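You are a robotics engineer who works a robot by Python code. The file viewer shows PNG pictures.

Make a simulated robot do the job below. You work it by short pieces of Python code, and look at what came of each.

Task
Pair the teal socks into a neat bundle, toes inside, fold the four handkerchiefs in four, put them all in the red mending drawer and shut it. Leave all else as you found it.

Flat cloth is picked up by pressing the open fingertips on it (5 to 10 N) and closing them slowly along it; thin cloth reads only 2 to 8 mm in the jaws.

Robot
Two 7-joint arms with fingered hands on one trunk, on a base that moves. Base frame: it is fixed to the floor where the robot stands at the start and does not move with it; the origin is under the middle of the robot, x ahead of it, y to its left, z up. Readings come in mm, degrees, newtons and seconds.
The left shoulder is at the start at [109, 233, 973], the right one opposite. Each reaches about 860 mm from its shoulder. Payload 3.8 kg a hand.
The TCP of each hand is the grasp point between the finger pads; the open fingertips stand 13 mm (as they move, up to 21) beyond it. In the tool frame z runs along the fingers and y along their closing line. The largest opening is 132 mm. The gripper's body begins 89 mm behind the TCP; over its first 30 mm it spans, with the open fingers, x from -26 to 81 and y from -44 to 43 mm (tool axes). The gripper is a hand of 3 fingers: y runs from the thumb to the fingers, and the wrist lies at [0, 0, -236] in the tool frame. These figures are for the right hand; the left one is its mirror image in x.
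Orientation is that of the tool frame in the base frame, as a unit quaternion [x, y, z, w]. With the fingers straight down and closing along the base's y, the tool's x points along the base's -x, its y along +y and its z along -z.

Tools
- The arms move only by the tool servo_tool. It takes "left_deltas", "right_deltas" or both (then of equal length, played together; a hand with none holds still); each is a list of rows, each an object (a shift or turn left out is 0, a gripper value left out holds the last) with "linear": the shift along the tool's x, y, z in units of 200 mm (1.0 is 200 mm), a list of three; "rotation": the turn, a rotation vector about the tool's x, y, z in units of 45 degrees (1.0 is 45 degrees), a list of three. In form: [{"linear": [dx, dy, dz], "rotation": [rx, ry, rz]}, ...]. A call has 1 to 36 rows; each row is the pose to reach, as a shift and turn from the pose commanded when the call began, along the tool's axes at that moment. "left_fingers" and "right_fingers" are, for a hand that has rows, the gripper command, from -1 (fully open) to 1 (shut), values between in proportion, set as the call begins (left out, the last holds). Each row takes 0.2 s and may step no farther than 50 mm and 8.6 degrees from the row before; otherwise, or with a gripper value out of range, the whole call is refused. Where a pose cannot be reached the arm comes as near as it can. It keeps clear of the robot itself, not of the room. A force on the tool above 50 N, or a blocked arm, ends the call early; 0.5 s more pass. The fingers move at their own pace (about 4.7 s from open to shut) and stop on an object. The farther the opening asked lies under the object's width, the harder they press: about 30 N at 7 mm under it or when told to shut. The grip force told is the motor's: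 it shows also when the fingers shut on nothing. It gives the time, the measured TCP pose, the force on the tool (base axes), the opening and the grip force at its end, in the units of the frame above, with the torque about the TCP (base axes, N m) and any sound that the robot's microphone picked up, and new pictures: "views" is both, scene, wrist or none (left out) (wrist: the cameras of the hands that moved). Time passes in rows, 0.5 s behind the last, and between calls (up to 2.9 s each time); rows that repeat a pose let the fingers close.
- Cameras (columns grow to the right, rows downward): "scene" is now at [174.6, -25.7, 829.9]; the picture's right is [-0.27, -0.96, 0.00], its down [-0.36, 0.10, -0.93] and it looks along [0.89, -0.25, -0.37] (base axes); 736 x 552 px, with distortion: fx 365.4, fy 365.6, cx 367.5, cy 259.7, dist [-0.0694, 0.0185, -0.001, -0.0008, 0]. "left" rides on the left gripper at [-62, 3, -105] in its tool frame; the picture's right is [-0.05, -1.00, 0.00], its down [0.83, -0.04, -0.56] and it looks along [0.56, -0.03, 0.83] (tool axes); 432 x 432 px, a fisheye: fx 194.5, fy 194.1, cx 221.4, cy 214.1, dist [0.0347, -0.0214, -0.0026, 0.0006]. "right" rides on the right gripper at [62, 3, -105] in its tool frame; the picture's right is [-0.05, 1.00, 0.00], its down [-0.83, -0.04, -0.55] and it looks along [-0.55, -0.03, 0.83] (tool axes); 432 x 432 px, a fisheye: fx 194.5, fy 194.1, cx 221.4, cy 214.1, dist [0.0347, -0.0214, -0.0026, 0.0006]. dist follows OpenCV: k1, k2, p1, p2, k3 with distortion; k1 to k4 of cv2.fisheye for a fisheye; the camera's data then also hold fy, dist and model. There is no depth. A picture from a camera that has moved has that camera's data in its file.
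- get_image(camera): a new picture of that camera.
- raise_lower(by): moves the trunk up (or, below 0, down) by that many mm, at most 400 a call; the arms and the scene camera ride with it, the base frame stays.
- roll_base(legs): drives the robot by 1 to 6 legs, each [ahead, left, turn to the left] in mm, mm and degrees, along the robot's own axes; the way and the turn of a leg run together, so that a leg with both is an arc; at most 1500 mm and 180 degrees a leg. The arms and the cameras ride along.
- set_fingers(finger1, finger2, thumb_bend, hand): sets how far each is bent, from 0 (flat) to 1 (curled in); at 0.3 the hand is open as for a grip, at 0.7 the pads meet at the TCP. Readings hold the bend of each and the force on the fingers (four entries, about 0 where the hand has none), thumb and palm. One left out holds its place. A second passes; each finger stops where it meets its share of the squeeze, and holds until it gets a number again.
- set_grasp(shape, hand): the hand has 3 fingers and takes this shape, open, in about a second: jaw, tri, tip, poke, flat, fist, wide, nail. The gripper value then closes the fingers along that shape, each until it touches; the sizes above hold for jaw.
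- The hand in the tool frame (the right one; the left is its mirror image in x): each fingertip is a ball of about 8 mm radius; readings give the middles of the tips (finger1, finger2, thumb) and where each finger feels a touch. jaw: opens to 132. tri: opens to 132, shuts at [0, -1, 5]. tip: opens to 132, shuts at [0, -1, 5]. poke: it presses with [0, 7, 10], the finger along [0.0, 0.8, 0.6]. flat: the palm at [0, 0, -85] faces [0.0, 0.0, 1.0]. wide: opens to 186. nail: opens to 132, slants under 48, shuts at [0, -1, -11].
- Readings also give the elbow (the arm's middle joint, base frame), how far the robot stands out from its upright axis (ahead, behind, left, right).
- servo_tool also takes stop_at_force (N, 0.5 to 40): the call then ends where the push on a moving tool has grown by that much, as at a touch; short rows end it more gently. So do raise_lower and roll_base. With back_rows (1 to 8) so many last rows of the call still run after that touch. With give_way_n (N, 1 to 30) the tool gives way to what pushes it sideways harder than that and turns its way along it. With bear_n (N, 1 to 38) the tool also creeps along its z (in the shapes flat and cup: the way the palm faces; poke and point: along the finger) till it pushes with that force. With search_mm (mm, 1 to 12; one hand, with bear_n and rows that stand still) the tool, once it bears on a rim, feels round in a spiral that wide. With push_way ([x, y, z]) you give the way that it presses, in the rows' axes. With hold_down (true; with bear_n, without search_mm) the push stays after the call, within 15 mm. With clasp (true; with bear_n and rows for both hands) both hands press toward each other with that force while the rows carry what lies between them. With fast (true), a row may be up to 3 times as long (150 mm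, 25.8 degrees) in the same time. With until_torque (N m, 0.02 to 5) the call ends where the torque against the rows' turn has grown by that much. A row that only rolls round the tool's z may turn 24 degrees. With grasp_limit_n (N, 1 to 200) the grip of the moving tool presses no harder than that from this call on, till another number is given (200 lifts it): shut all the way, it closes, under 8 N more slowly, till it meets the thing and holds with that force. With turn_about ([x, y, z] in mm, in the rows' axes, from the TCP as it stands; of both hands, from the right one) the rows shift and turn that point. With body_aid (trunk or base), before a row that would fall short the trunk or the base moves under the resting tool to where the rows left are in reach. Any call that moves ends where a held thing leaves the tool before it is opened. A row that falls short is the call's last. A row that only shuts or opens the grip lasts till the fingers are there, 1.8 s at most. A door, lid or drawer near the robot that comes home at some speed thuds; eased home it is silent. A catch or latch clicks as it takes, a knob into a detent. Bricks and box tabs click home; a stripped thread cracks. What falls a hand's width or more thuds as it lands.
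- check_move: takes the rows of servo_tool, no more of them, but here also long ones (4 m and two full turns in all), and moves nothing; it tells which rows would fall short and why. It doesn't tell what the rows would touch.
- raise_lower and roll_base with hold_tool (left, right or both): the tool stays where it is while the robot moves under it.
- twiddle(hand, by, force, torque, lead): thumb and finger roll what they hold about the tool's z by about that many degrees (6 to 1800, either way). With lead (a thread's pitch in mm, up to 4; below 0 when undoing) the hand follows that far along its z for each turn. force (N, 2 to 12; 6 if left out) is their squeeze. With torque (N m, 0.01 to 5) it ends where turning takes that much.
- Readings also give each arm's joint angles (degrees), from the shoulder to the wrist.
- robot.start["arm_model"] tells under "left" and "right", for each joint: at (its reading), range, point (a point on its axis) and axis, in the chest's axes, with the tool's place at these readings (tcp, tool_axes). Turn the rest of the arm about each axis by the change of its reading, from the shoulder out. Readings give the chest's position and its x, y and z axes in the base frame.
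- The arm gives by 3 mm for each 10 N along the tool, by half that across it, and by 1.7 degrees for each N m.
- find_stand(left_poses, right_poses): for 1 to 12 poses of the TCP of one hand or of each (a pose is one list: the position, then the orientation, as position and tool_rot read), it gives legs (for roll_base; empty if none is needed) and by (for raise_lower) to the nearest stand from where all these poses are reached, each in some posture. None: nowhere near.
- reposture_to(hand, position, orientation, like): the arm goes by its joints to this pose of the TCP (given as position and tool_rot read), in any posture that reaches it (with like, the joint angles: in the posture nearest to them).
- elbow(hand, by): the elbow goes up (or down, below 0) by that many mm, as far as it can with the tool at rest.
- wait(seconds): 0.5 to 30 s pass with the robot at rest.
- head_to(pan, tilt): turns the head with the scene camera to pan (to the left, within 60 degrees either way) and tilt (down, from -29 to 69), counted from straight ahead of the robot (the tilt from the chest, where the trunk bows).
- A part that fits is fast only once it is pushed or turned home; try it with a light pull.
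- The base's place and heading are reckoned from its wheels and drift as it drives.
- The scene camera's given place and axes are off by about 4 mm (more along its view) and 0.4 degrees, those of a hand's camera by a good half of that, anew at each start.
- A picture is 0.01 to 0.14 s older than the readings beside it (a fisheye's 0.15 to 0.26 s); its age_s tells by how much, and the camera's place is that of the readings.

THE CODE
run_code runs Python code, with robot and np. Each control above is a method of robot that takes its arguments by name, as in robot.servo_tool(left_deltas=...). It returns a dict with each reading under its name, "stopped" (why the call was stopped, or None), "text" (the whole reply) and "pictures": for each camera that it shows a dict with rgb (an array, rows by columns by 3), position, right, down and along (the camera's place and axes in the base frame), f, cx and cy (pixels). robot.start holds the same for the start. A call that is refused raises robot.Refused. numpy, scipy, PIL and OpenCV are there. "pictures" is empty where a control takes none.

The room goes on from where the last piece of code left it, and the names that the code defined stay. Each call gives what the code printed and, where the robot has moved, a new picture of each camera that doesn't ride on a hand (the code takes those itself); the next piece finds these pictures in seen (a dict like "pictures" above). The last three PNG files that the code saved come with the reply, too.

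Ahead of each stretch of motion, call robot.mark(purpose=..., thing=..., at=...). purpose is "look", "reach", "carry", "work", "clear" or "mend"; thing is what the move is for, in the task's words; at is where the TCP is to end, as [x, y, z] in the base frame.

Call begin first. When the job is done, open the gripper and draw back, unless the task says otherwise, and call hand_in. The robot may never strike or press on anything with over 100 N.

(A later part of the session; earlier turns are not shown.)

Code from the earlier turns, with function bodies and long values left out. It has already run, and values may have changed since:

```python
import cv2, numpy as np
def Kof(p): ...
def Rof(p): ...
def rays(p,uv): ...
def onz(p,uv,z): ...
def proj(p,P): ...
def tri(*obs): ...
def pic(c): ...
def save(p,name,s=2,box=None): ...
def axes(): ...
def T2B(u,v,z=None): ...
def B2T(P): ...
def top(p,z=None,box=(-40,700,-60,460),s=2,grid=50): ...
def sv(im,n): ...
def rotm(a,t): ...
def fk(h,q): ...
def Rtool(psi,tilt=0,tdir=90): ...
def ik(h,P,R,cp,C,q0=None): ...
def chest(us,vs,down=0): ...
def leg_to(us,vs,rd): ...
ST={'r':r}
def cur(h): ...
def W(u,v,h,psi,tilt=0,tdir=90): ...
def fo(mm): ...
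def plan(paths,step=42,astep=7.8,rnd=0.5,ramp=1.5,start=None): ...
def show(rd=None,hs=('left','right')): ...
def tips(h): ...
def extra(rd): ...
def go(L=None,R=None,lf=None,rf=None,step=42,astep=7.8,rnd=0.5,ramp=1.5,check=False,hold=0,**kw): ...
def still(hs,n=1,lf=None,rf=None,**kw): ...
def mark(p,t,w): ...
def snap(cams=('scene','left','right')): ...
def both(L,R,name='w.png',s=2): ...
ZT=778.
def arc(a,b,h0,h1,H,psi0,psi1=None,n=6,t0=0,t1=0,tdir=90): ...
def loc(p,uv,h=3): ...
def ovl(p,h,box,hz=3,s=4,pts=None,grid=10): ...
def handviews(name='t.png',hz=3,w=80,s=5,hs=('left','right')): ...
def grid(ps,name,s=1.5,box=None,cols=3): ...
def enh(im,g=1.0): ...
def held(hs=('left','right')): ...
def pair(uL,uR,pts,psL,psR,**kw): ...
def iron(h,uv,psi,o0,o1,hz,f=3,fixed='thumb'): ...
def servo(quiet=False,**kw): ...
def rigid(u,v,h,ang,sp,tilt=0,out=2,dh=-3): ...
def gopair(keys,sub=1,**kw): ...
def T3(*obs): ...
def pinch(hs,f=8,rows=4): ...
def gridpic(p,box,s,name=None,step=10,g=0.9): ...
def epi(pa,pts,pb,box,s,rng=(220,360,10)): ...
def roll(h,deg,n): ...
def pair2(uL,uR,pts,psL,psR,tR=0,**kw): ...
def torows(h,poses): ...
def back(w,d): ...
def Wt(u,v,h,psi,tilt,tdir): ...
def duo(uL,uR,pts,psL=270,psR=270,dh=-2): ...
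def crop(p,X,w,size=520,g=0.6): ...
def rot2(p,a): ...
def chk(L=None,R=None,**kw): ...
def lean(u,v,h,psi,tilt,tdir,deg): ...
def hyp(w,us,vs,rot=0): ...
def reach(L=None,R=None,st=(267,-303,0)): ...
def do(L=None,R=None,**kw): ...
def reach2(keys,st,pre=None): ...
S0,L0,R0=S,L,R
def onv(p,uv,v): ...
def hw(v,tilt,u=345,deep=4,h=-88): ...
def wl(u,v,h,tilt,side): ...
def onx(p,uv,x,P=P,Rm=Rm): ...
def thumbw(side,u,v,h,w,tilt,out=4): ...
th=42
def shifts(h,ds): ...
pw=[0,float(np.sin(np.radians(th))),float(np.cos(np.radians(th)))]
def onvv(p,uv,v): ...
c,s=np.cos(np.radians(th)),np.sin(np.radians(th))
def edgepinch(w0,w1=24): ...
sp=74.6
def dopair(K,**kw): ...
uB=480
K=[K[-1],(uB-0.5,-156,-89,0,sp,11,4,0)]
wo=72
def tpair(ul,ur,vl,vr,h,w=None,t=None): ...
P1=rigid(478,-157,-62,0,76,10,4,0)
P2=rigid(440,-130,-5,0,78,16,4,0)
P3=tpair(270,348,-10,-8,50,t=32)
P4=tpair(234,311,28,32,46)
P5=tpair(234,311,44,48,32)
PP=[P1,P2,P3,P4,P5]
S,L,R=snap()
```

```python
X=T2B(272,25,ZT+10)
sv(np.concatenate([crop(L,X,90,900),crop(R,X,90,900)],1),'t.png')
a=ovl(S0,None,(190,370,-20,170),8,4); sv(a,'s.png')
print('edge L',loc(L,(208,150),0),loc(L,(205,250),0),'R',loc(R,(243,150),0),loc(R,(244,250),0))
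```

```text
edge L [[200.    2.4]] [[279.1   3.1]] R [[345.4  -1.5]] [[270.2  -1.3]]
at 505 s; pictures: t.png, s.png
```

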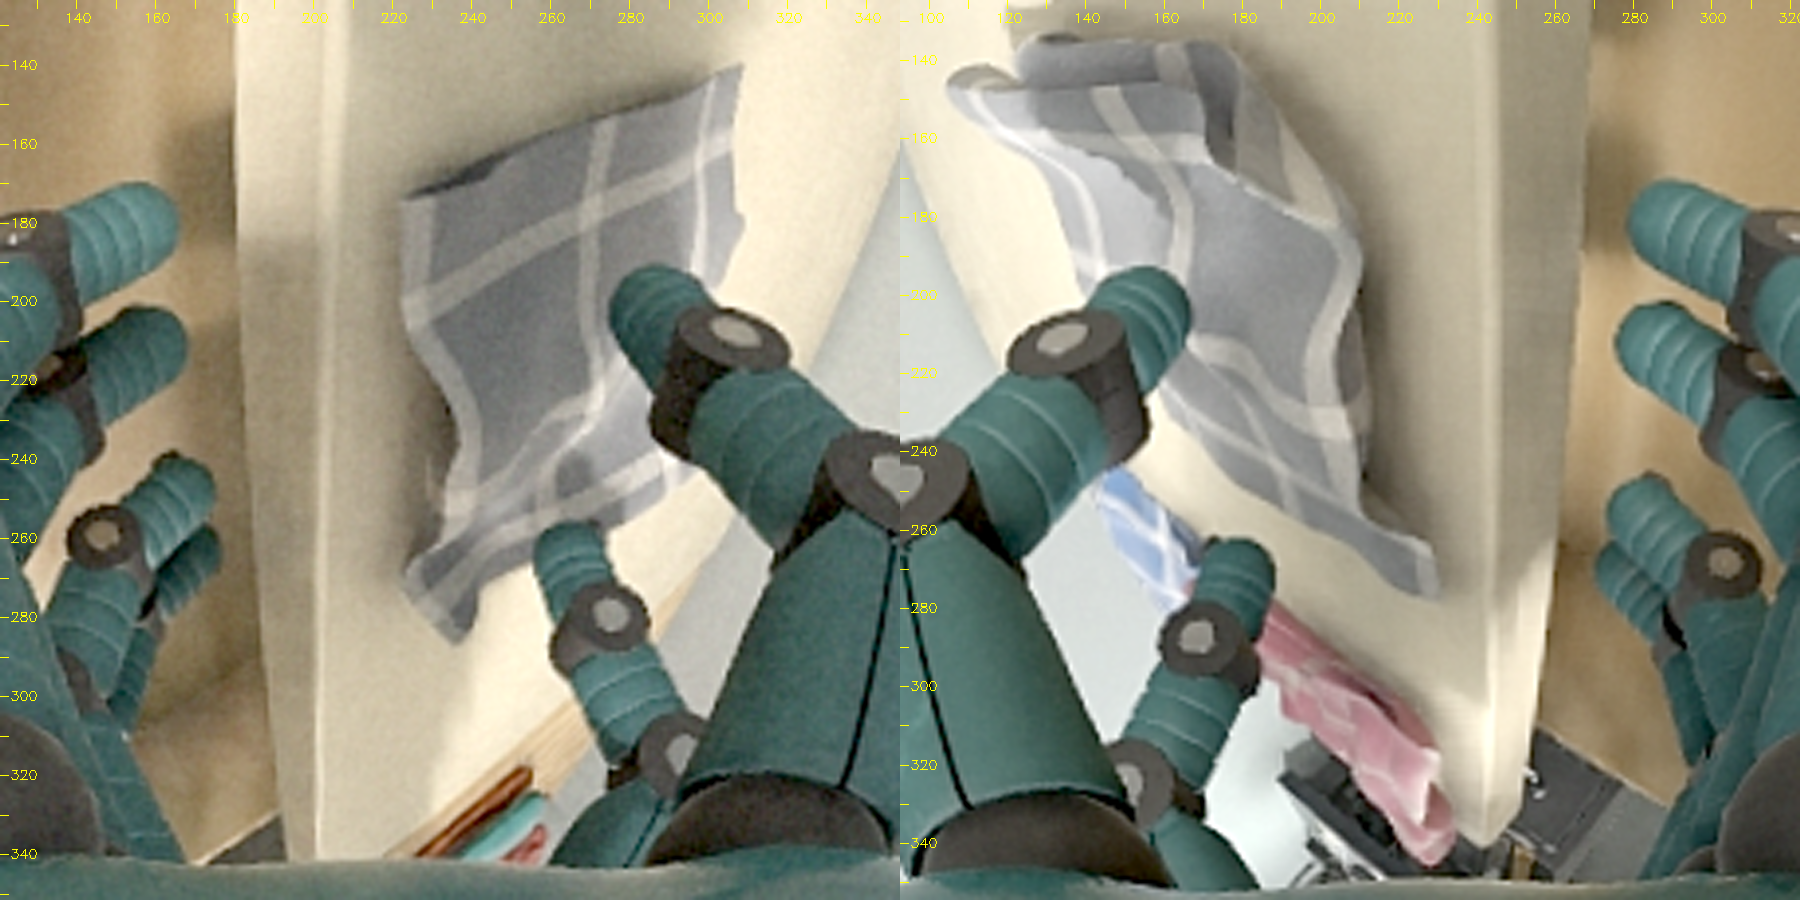

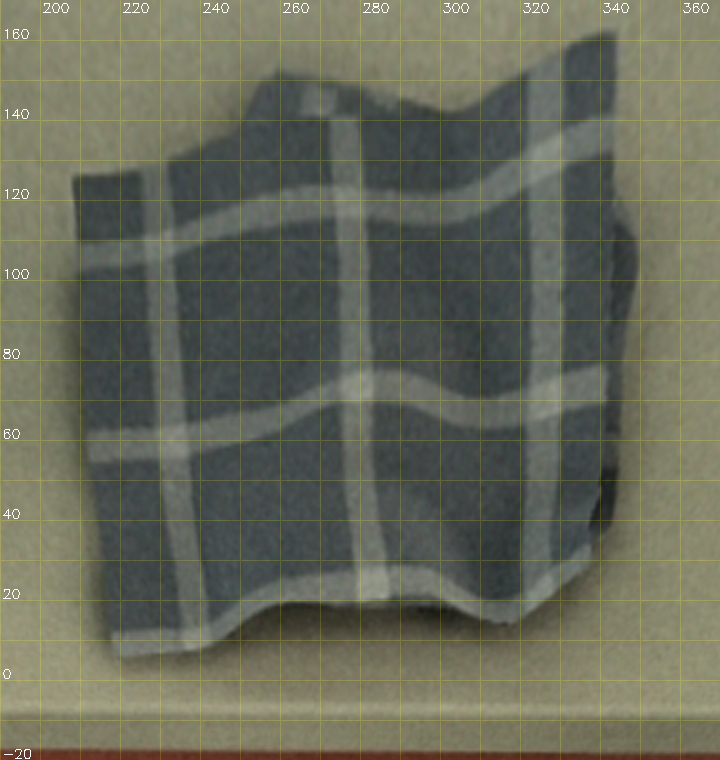

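```python
print('apex L',loc(L,(222.5,202),7),'R',loc(R,(210.5,190),12))
def press_drag(vl,vr,el,er,thing,du=(0,0),hc=(11.5,11.5)):
    tl,tr=tips('left')[2],tips('right')[2]
    fv=[0.5,1,1,1,1,1,1]; fh=[0.15,0.45,0.75,0.92,1,1,1]
    mark('reach',thing,thumbw('left',tl[0],vl,12,wo,th))
    servo(left_deltas=shifts('left',[(du[0]*a,(vl-tl[1])*a,(hc[0]-tl[2])*b) for a,b in zip(fv,fh)]),right_deltas=shifts('right',[(du[1]*a,(vr-tr[1])*a,(hc[1]-tr[2])*b) for a,b in zip(fv,fh)]),bear_n=4.5,push_way=pw)
    print(tips('left')[2],tips('right')[2])
    if not(ST['r']['left_force'][2]>2.5 and ST['r']['right_force'][2]>3.2): return False
    return drag(el,er,thing)
def drag(el,er,thing):
    dl=tips('left')[2][1]-el; dr_=tips('right')[2][1]-er
    n=int(np.ceil(max(dl,dr_)/9))+1; x=np.arange(1,n+1)/n; fr=0.5*x+0.5*(3*x**2-2*x**3)
    mark('work',thing,thumbw('left',tips('left')[2][0],el,11,wo,th))
    servo(left_deltas=shifts('left',[(0,-dl*f,0) for f in fr]),right_deltas=shifts('right',[(0,-dr_*f,0) for f in fr]),bear_n=4.5,push_way=pw)
    print(tips('left')[2],tips('right')[2]); return True
print(press_drag(48,52,5.5,2.5,'gray handkerchief',du=(0,-1)))
S,L,R=snap(); both(L,R,'a.png')
```

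```text
apex L [[233.2  10.2]] R [[322.2  13.5]]
l uvh [235.   11.7 -20.2] psi 272 tilt 43 open 72.2 grip 0.1 F [1.8, 0.9, 4.7] q [77, 25, -96, 92, -158, 68, 109]
r uvh [309.   15.1 -13. ] psi 268 tilt 42 open 71.3 grip 0.1 F [0.7, 0.9, 1.1] q [62, 39, -80, 102, -165, 68, 94]
  t 506.6 stopped None chest z 1177.0
[234.3  48.5  10.1] [309.5  51.1  14.6]
False
at 507 s; pictures: scene, a.png
```

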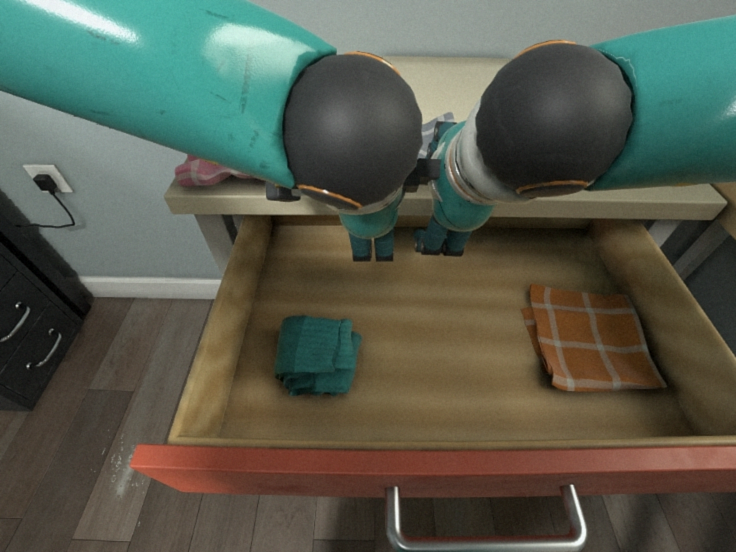

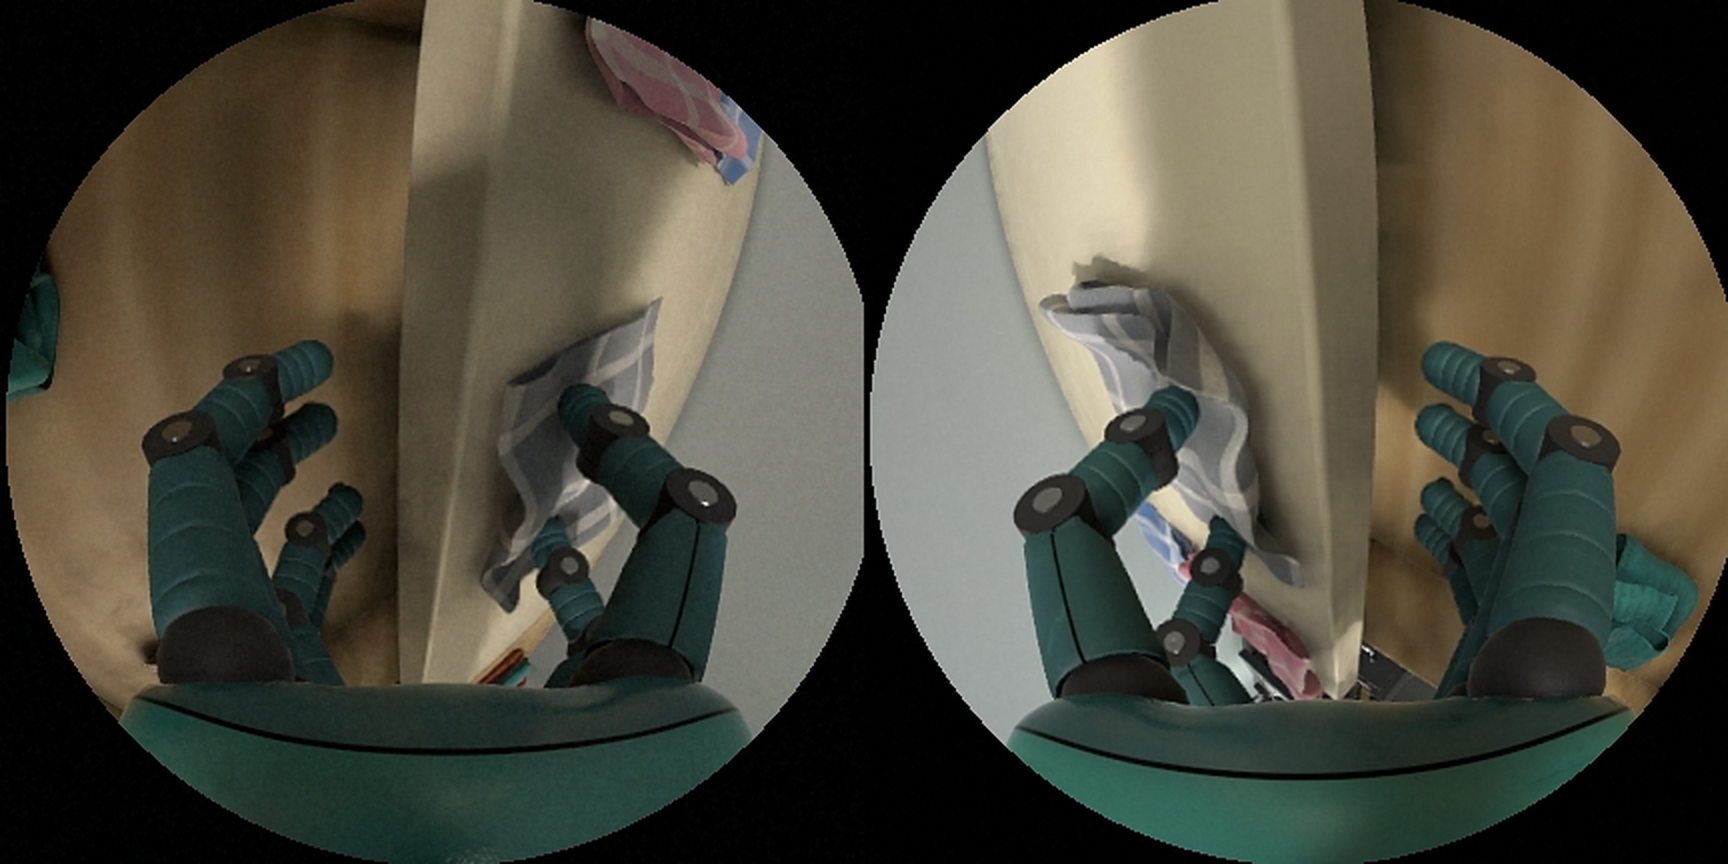

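```python
servo(right_deltas=shifts('right',[(0,0,-2.5),(0,0,-4),(0,0,-4.5),(0,0,-4.5)]),bear_n=4.5,push_way=pw)
if ST['r']['right_force'][2]>3.2: drag(6,3,'gray handkerchief')
S,L,R=snap(); both(L,R,'a.png')
```

```text
r uvh [309.1  15.1 -17.1] psi 268 tilt 42 open 73.7 grip 0.1 F [0.4, 0.3, 4.3] q [64, 39, -83, 101, -165, 67, 96]
  t 507.9 stopped None chest z 1176.9
l uvh [235.1 -30.5 -18. ] psi 272 tilt 43 open 70.2 grip 0.1 F [1.6, 0.9, 4.4] q [75, 26, -97, 100, -161, 75, 112]
r uvh [308.3 -32.4 -15.9] psi 268 tilt 43 open 71.9 grip 0.2 F [1.5, 1.4, 5.2] q [78, 39, -104, 110, -165, 70, 118]
  t 509.8 stopped None chest z 1176.9
[234.5   4.5   8.3] [309.3   3.4  11.9]
at 510 s; pictures: scene, a.png
```

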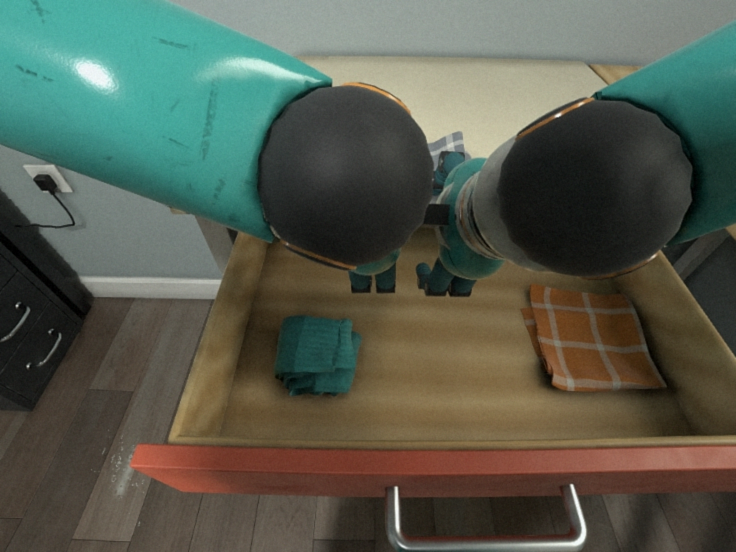

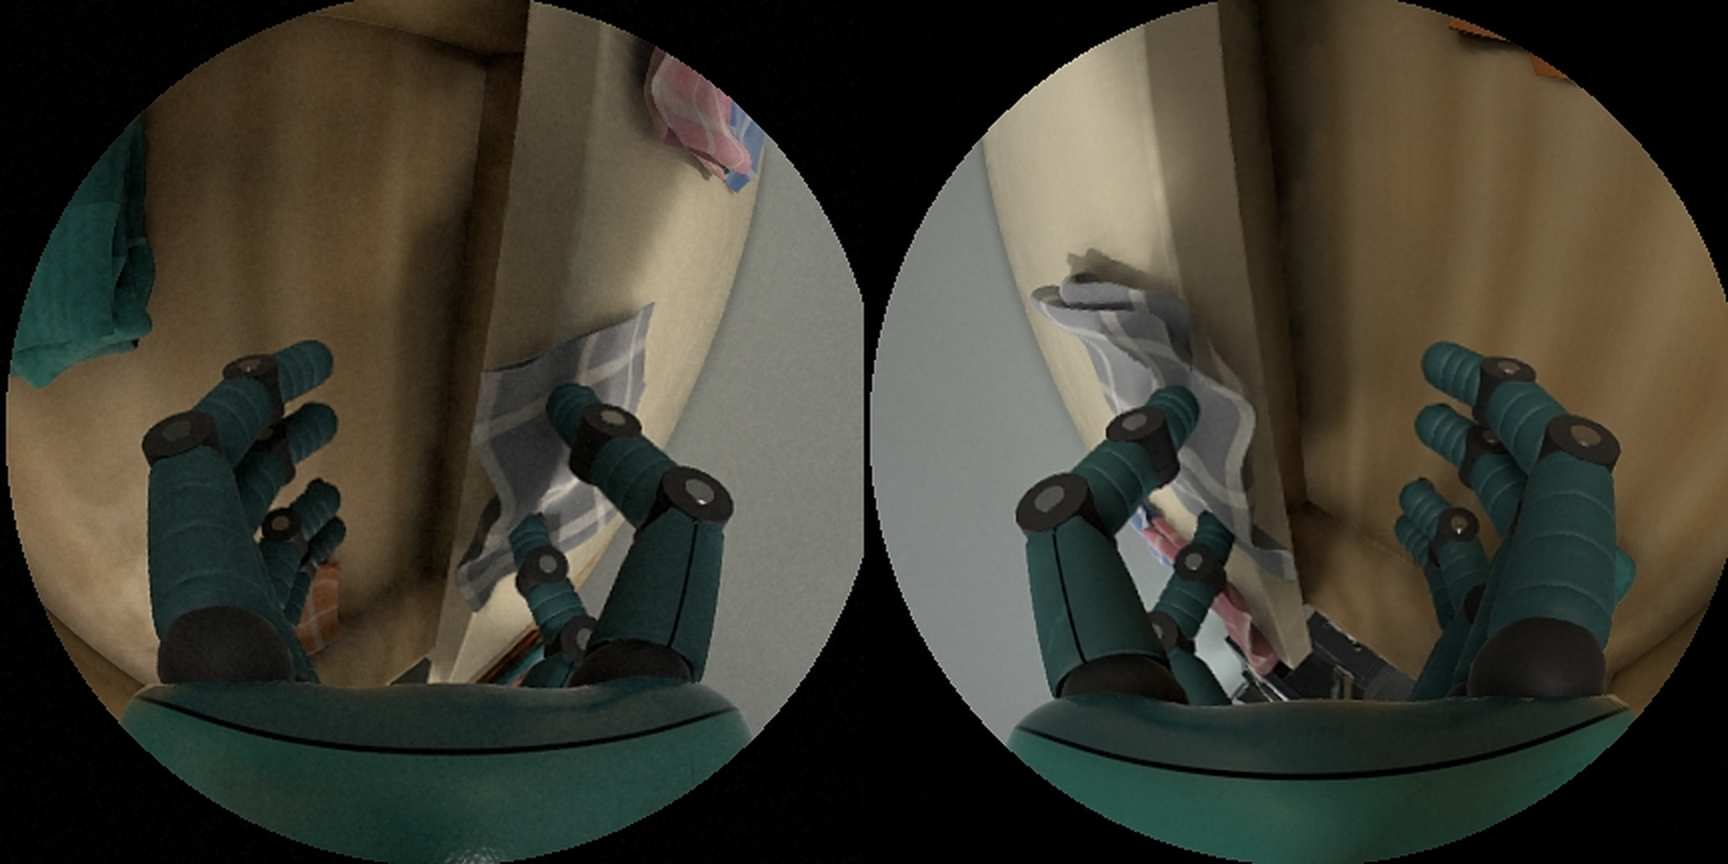

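```python
def edgepinch(thing,w1=24):
    a={}
    for h in ('left','right'):
        k=(ST['r'][h+'_opening']-w1)/2
        a[h+'_deltas']=shifts(h,[(0,(k*c+2)*f,k*s*g) for f,g in ((0.22,0.33),(0.5,0.65),(0.78,0.92),(1,1.04),(1,1),(1,1))])
    P=B2T(cur('left')[0]); mark('reach',thing,W(P[0],-9,13,270,42))
    servo(**a,left_fingers=fo(w1),right_fingers=fo(w1))
    p=[pic('left'),pic('right')]; print(tips('left')[[0,2]],tips('right')[[0,2]])
    if max(ST['r']['left_force'][2],ST['r']['right_force'][2])>14: return p
    ds=[(0,2,4),(0,4.5,8),(0,6,11),(0,6,13),(0,6,14),(0,6,14)]
    servo(left_deltas=shifts('left',ds),right_deltas=shifts('right',ds),left_fingers=1,right_fingers=1)
    return p+[pic('left'),pic('right')]
ps=edgepinch('gray handkerchief')
grid(ps,'a.png',2.6,box=(80,100,370,340),cols=2)
```

```text
l uvh [234.8 -11.4  -2. ] psi 272 tilt 42 open 23.2 grip 0.0 F [0.0, 0.1, 4.4] q [77, 27, -95, 99, -158, 73, 110]
r uvh [308.4 -13.1  -0.1] psi 268 tilt 42 open 23.8 grip 0.0 F [1.0, 1.0, 3.3] q [83, 39, -106, 109, -161, 66, 118]
  t 511.5 stopped None chest z 1177.1
[[223.5 -16.4 -12. ]
 [234.3   2.1   9.9]] [[320.7 -19.1 -11.1]
 [309.2   3.4  11.7]]
l uvh [235.1  -7.4   9.9] psi 272 tilt 42 open 7.8 grip 4.8 F [-2.3, -0.6, -0.1] q [78, 27, -94, 100, -157, 74, 108]
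r uvh [308.9  -9.1  12.5] psi 268 tilt 42 open 5.8 grip 4.9 F [-2.5, 0.2, 1.1] q [84, 40, -105, 110, -159, 66, 117]
  t 513.5 stopped None chest z 1176.8
at 514 s; pictures: scene, a.png
```

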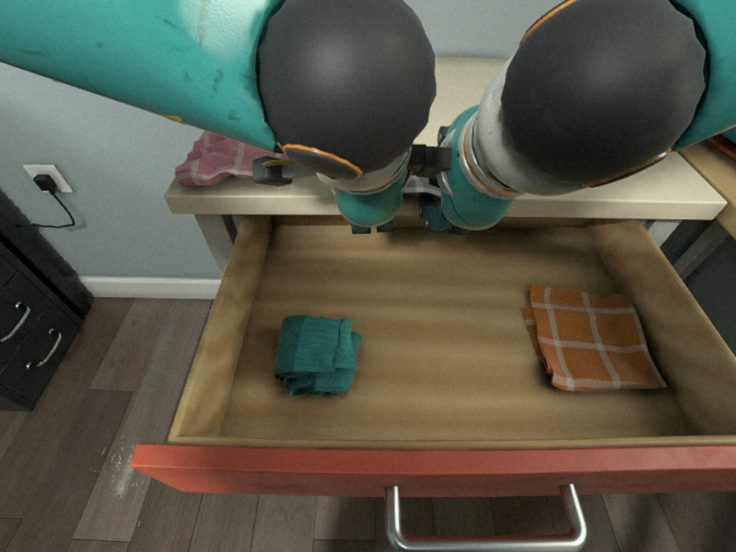

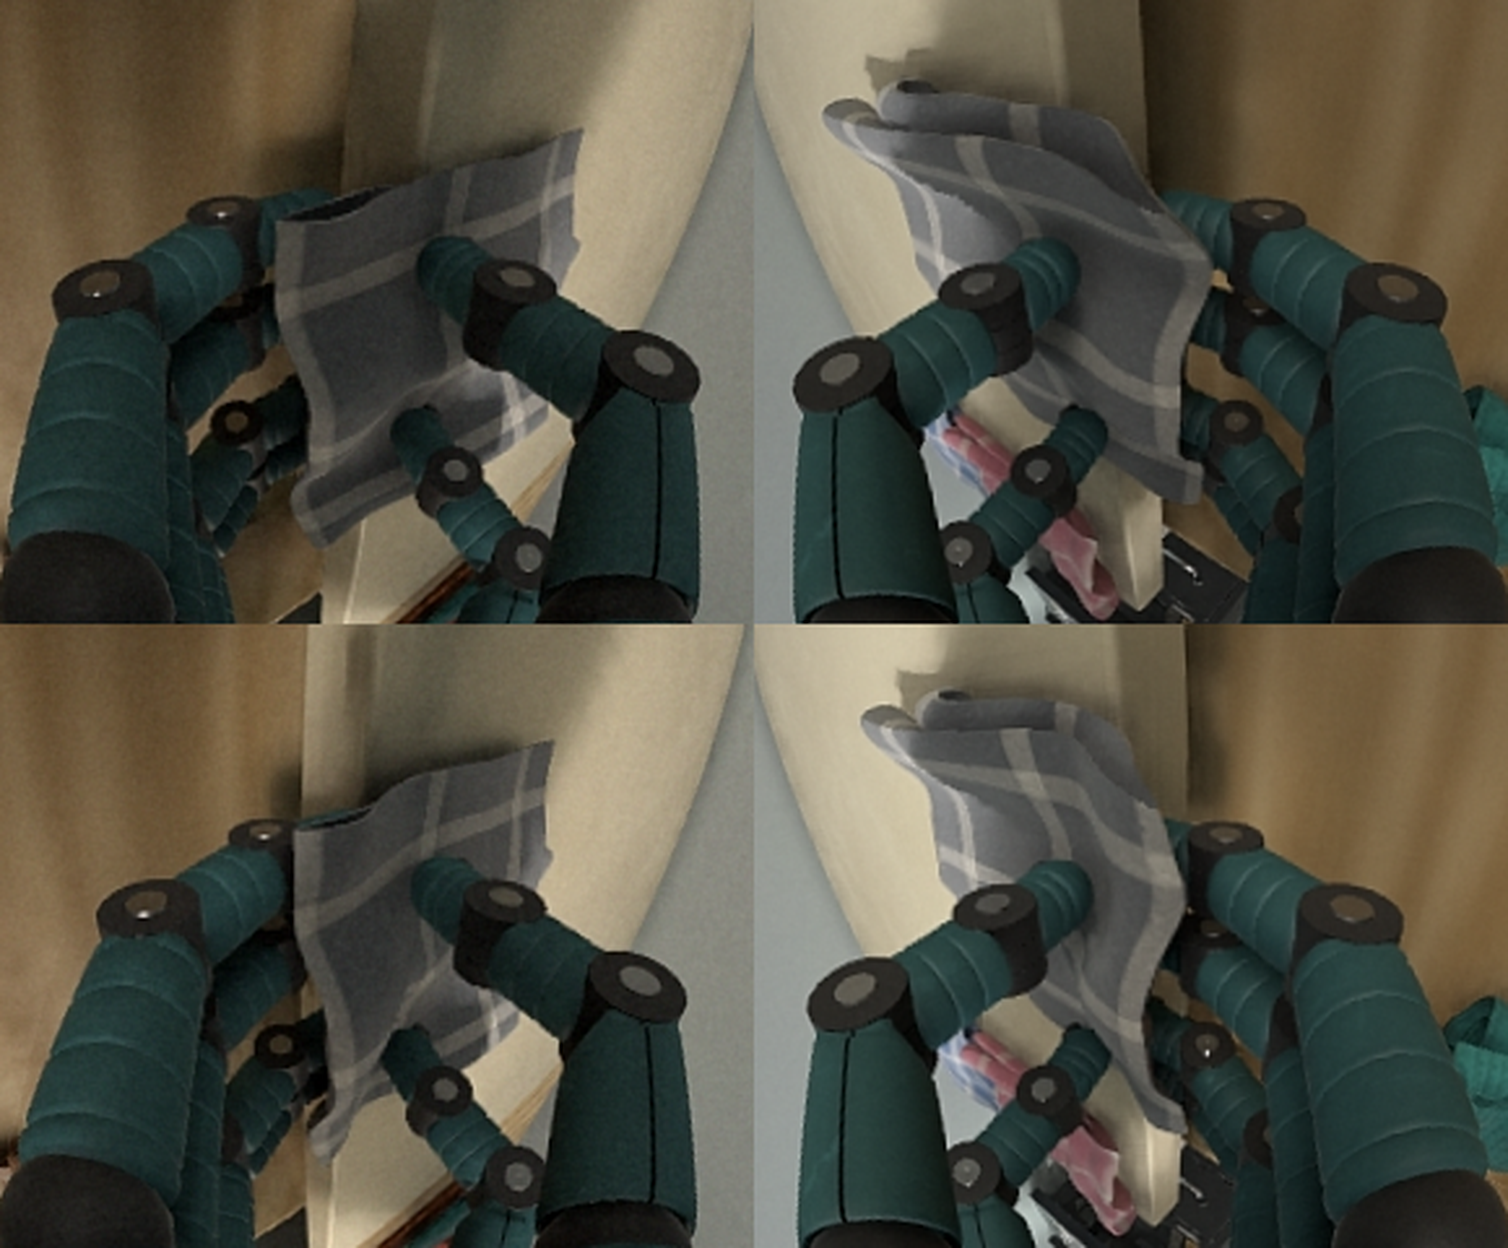

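```python
sp=74.2
K=[(272,-8.2,12,0,sp,42,4,-2),(272,-8.2,21,0,sp,42,4,-2),(274,-2,70,0,sp,35,4,-1),(290,-6,114,0,sp,26,4,0),(380,-34,112,0,sp,25,4,0),(465,-50,80,0,sp,25,4,0),(478,-50,45,0,sp,25,4,0),(478,-46,10,0,sp,25,4,0)]
mark('carry','gray handkerchief',rigid(*K[-1])[0])
dopair(K,step=[3.5,16,22,30,30,20,16])
S,L,R=snap(); both(L,R,'a.png'); save(S,'s.png',3,(440,130,736,430))
held()
```

```text
l uvh [442.3 -45.   10.3] psi 271 tilt 26 open 0.0 grip 30.0 F [1.6, -2.7, 0.0] q [89, -8, -87, 56, -126, 69, 92]
r uvh [514.6 -46.   10.1] psi 269 tilt 25 open 1.7 grip 29.8 F [-0.9, 4.0, 1.2] q [84, 74, -110, 116, -138, 40, 88]
  t 518.2 stopped None chest z 1176.6
at 519 s; pictures: scene, a.png, s.png
```

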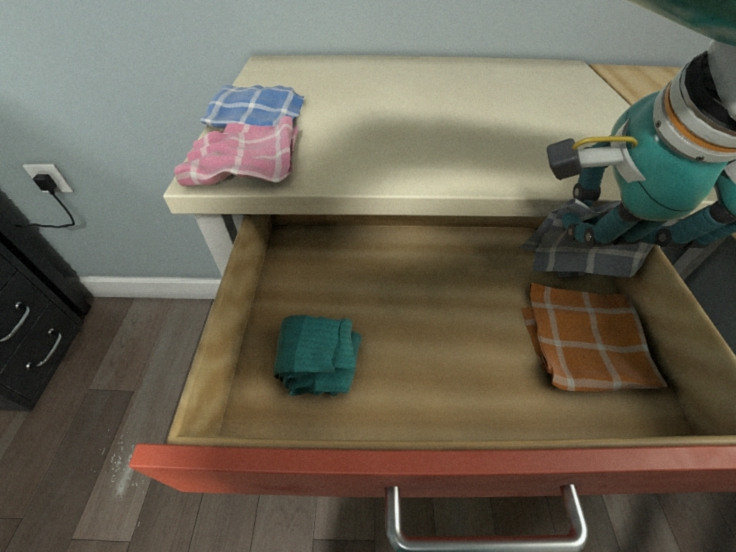

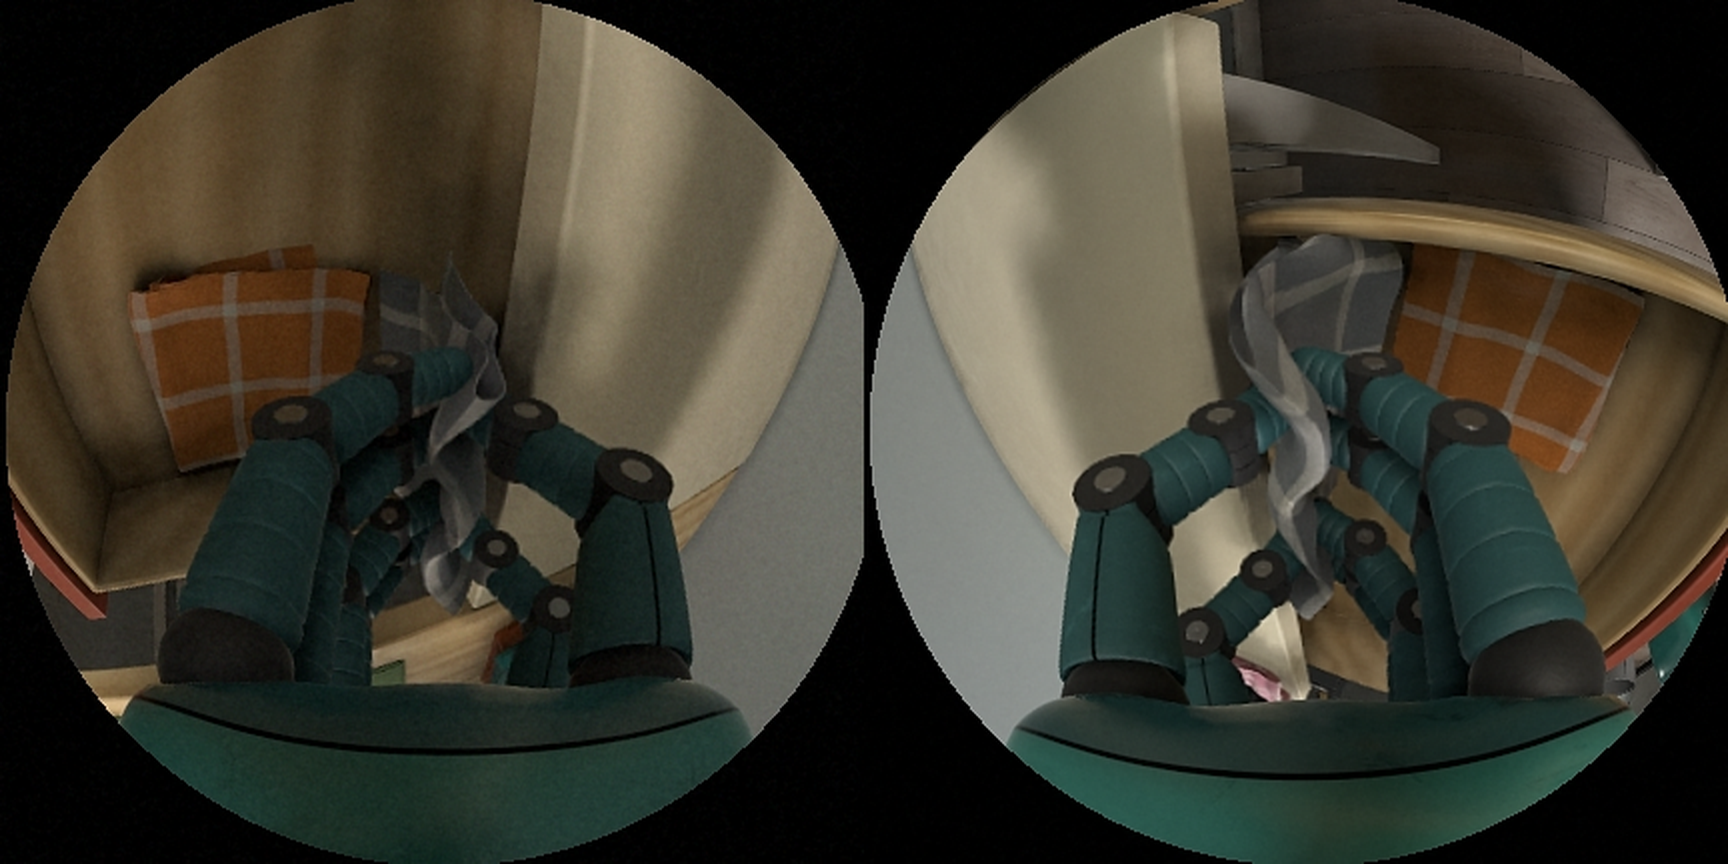

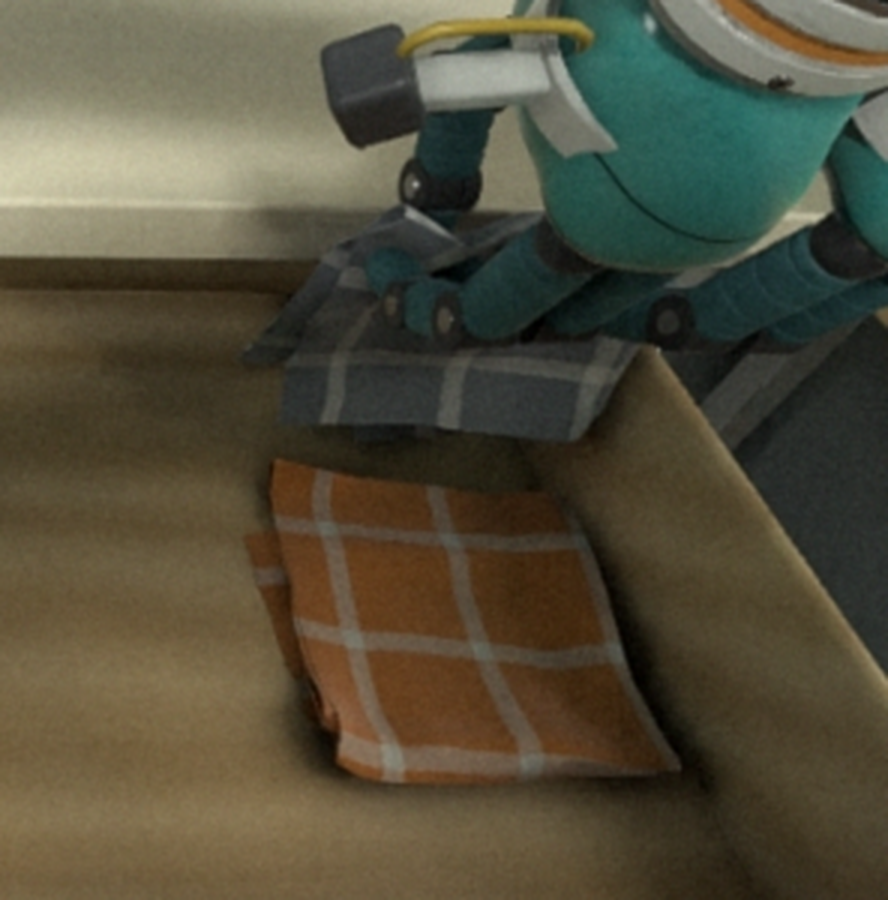

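```python
print('gray near-left',T3((S,(533.5,270.5)),(L,(190.5,137))),'near-right',T3((S,(633,277)),(R,(269,127))))
print('gray far-left',T3((S,(520,251)),(L,(225,127))))
print('orange far-left',T3((S,(531.5,283.5)),(L,(185,137))),'far-right',T3((S,(624,294)),(R,(274,123))))
print('orange near-left',T3((S,(553,385)),(L,(65,146))),'near-right',T3((S,(666,386.5)),(R,(389,149))))
X=T2B(482,-45,ZT-60)
sv(np.concatenate([crop(L,X,110,640),crop(S,X,110,640),crop(R,X,110,640)],1),'t.png')
```

```text
gray near-left (array([427. , -37.1, -81.3]), [2.7, 2.7]) near-right (array([545.2, -54.1, -75.2]), [0.5, 0.5])
gray far-left (array([420.1,  -0.6, -83.8]), [4.2, 4.2])
orange far-left (array([ 434.5,  -35.1, -109.2]), [2.8, 2.8]) far-right (array([ 545.6,  -56. , -102.3]), [2.3, 2.3])
orange near-left (array([ 421.3, -167.3, -113.6]), [2.2, 2.2]) near-right (array([ 539.6, -176.6, -104.7]), [1.2, 1.2])
at 519 s; pictures: t.png
```

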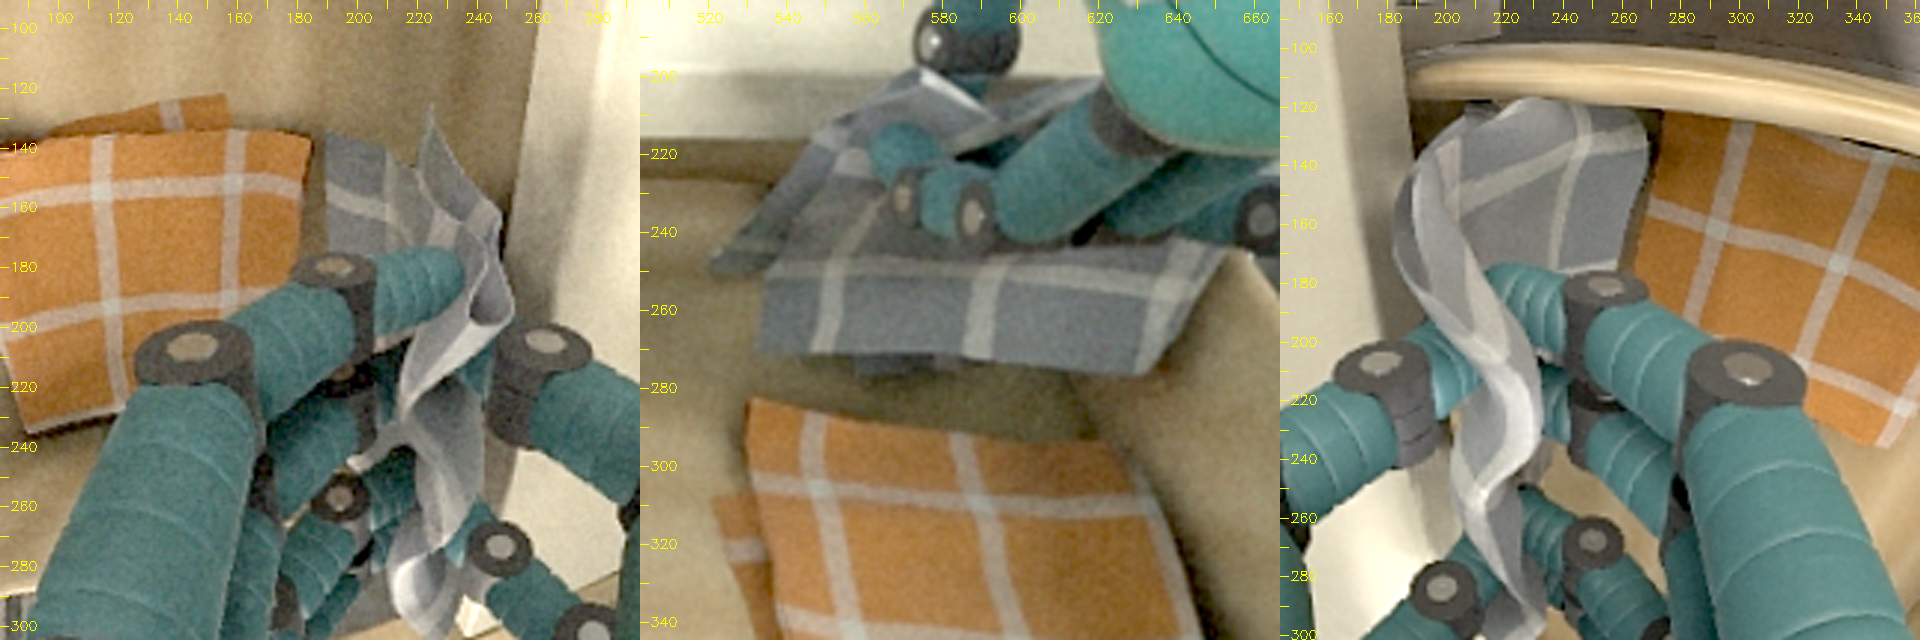

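```python
sp=72.6; uB=478
K=[(uB,-46,10,0,sp,25,4,0),(uB,-53,-8,0,sp,25,4,0),(uB,-59,-19,0,sp,25,4,0),(uB,-90,-26,0,sp,25,4,0),(uB,-119,-46,0,sp,25,4,0),(uB,-135,-66,0,sp,25,4,0),(uB,-141,-80,0,sp,25,4,0)]
mark('carry','gray handkerchief',rigid(*K[-1])[0])
dopair(K,step=[14,12,16,18,16,12])
S,L,R=snap(); both(L,R,'a.png')
```

```text
l uvh [ 442.  -140.9  -80. ] psi 271 tilt 25 open 0.0 grip 30.4 F [1.6, -2.7, -0.2] q [78, -13, -97, 61, -136, 68, 106]
r uvh [ 513.6 -140.8  -79. ] psi 269 tilt 25 open 1.7 grip 29.5 F [-0.7, 3.6, 1.1] q [58, 72, -99, 120, -164, 46, 99]
  t 521.3 stopped None chest z 1177.3
at 522 s; pictures: scene, a.png
```

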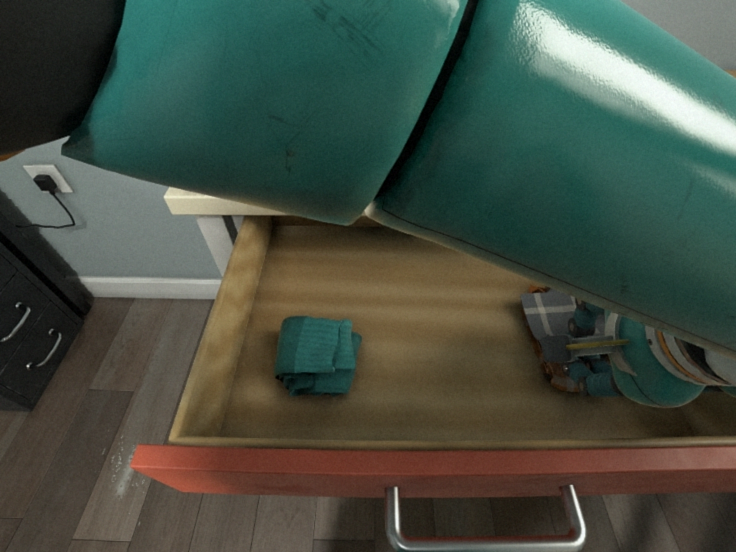

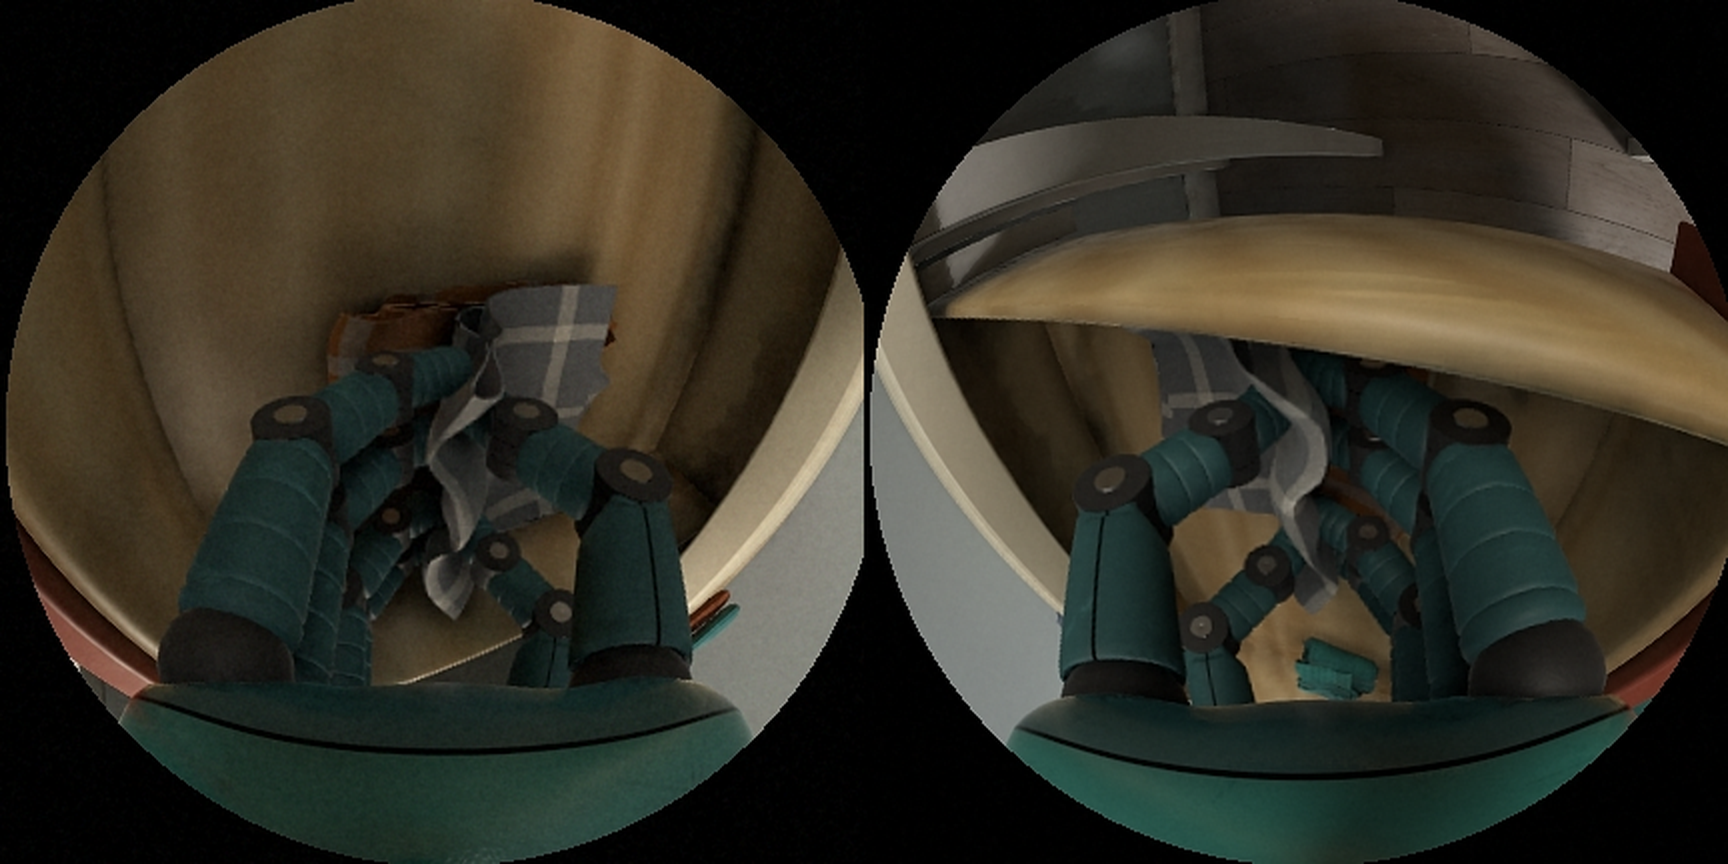

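```python
K=[K[-1],(uB,-146,-76,0,sp+1,20,4,0),(uB,-155,-73,0,sp+2,11,4,0),(uB,-168,-73,0,sp+2,2,4,0)]
mark('clear','gray handkerchief',rigid(*K[-1])[0])
dopair(K,step=[2.5,4,6],astep=3.5,ramp=1,lf=40,rf=40)
S,L,R=snap(); both(L,R,'a.png')
```

```text
l uvh [ 439.5 -167.5  -73.9] psi 270 tilt 5 open 39.4 grip 0.1 F [0.1, 0.1, -0.2] q [77, -11, -86, 54, -114, 69, 85]
r uvh [ 515.8 -167.8  -74.3] psi 270 tilt 5 open 40.9 grip 0.1 F [0.4, 0.2, 0.7] q [75, 69, -111, 113, -116, 40, 72]
  t 523.9 stopped None chest z 1177.6
at 524 s; pictures: scene, a.png
```

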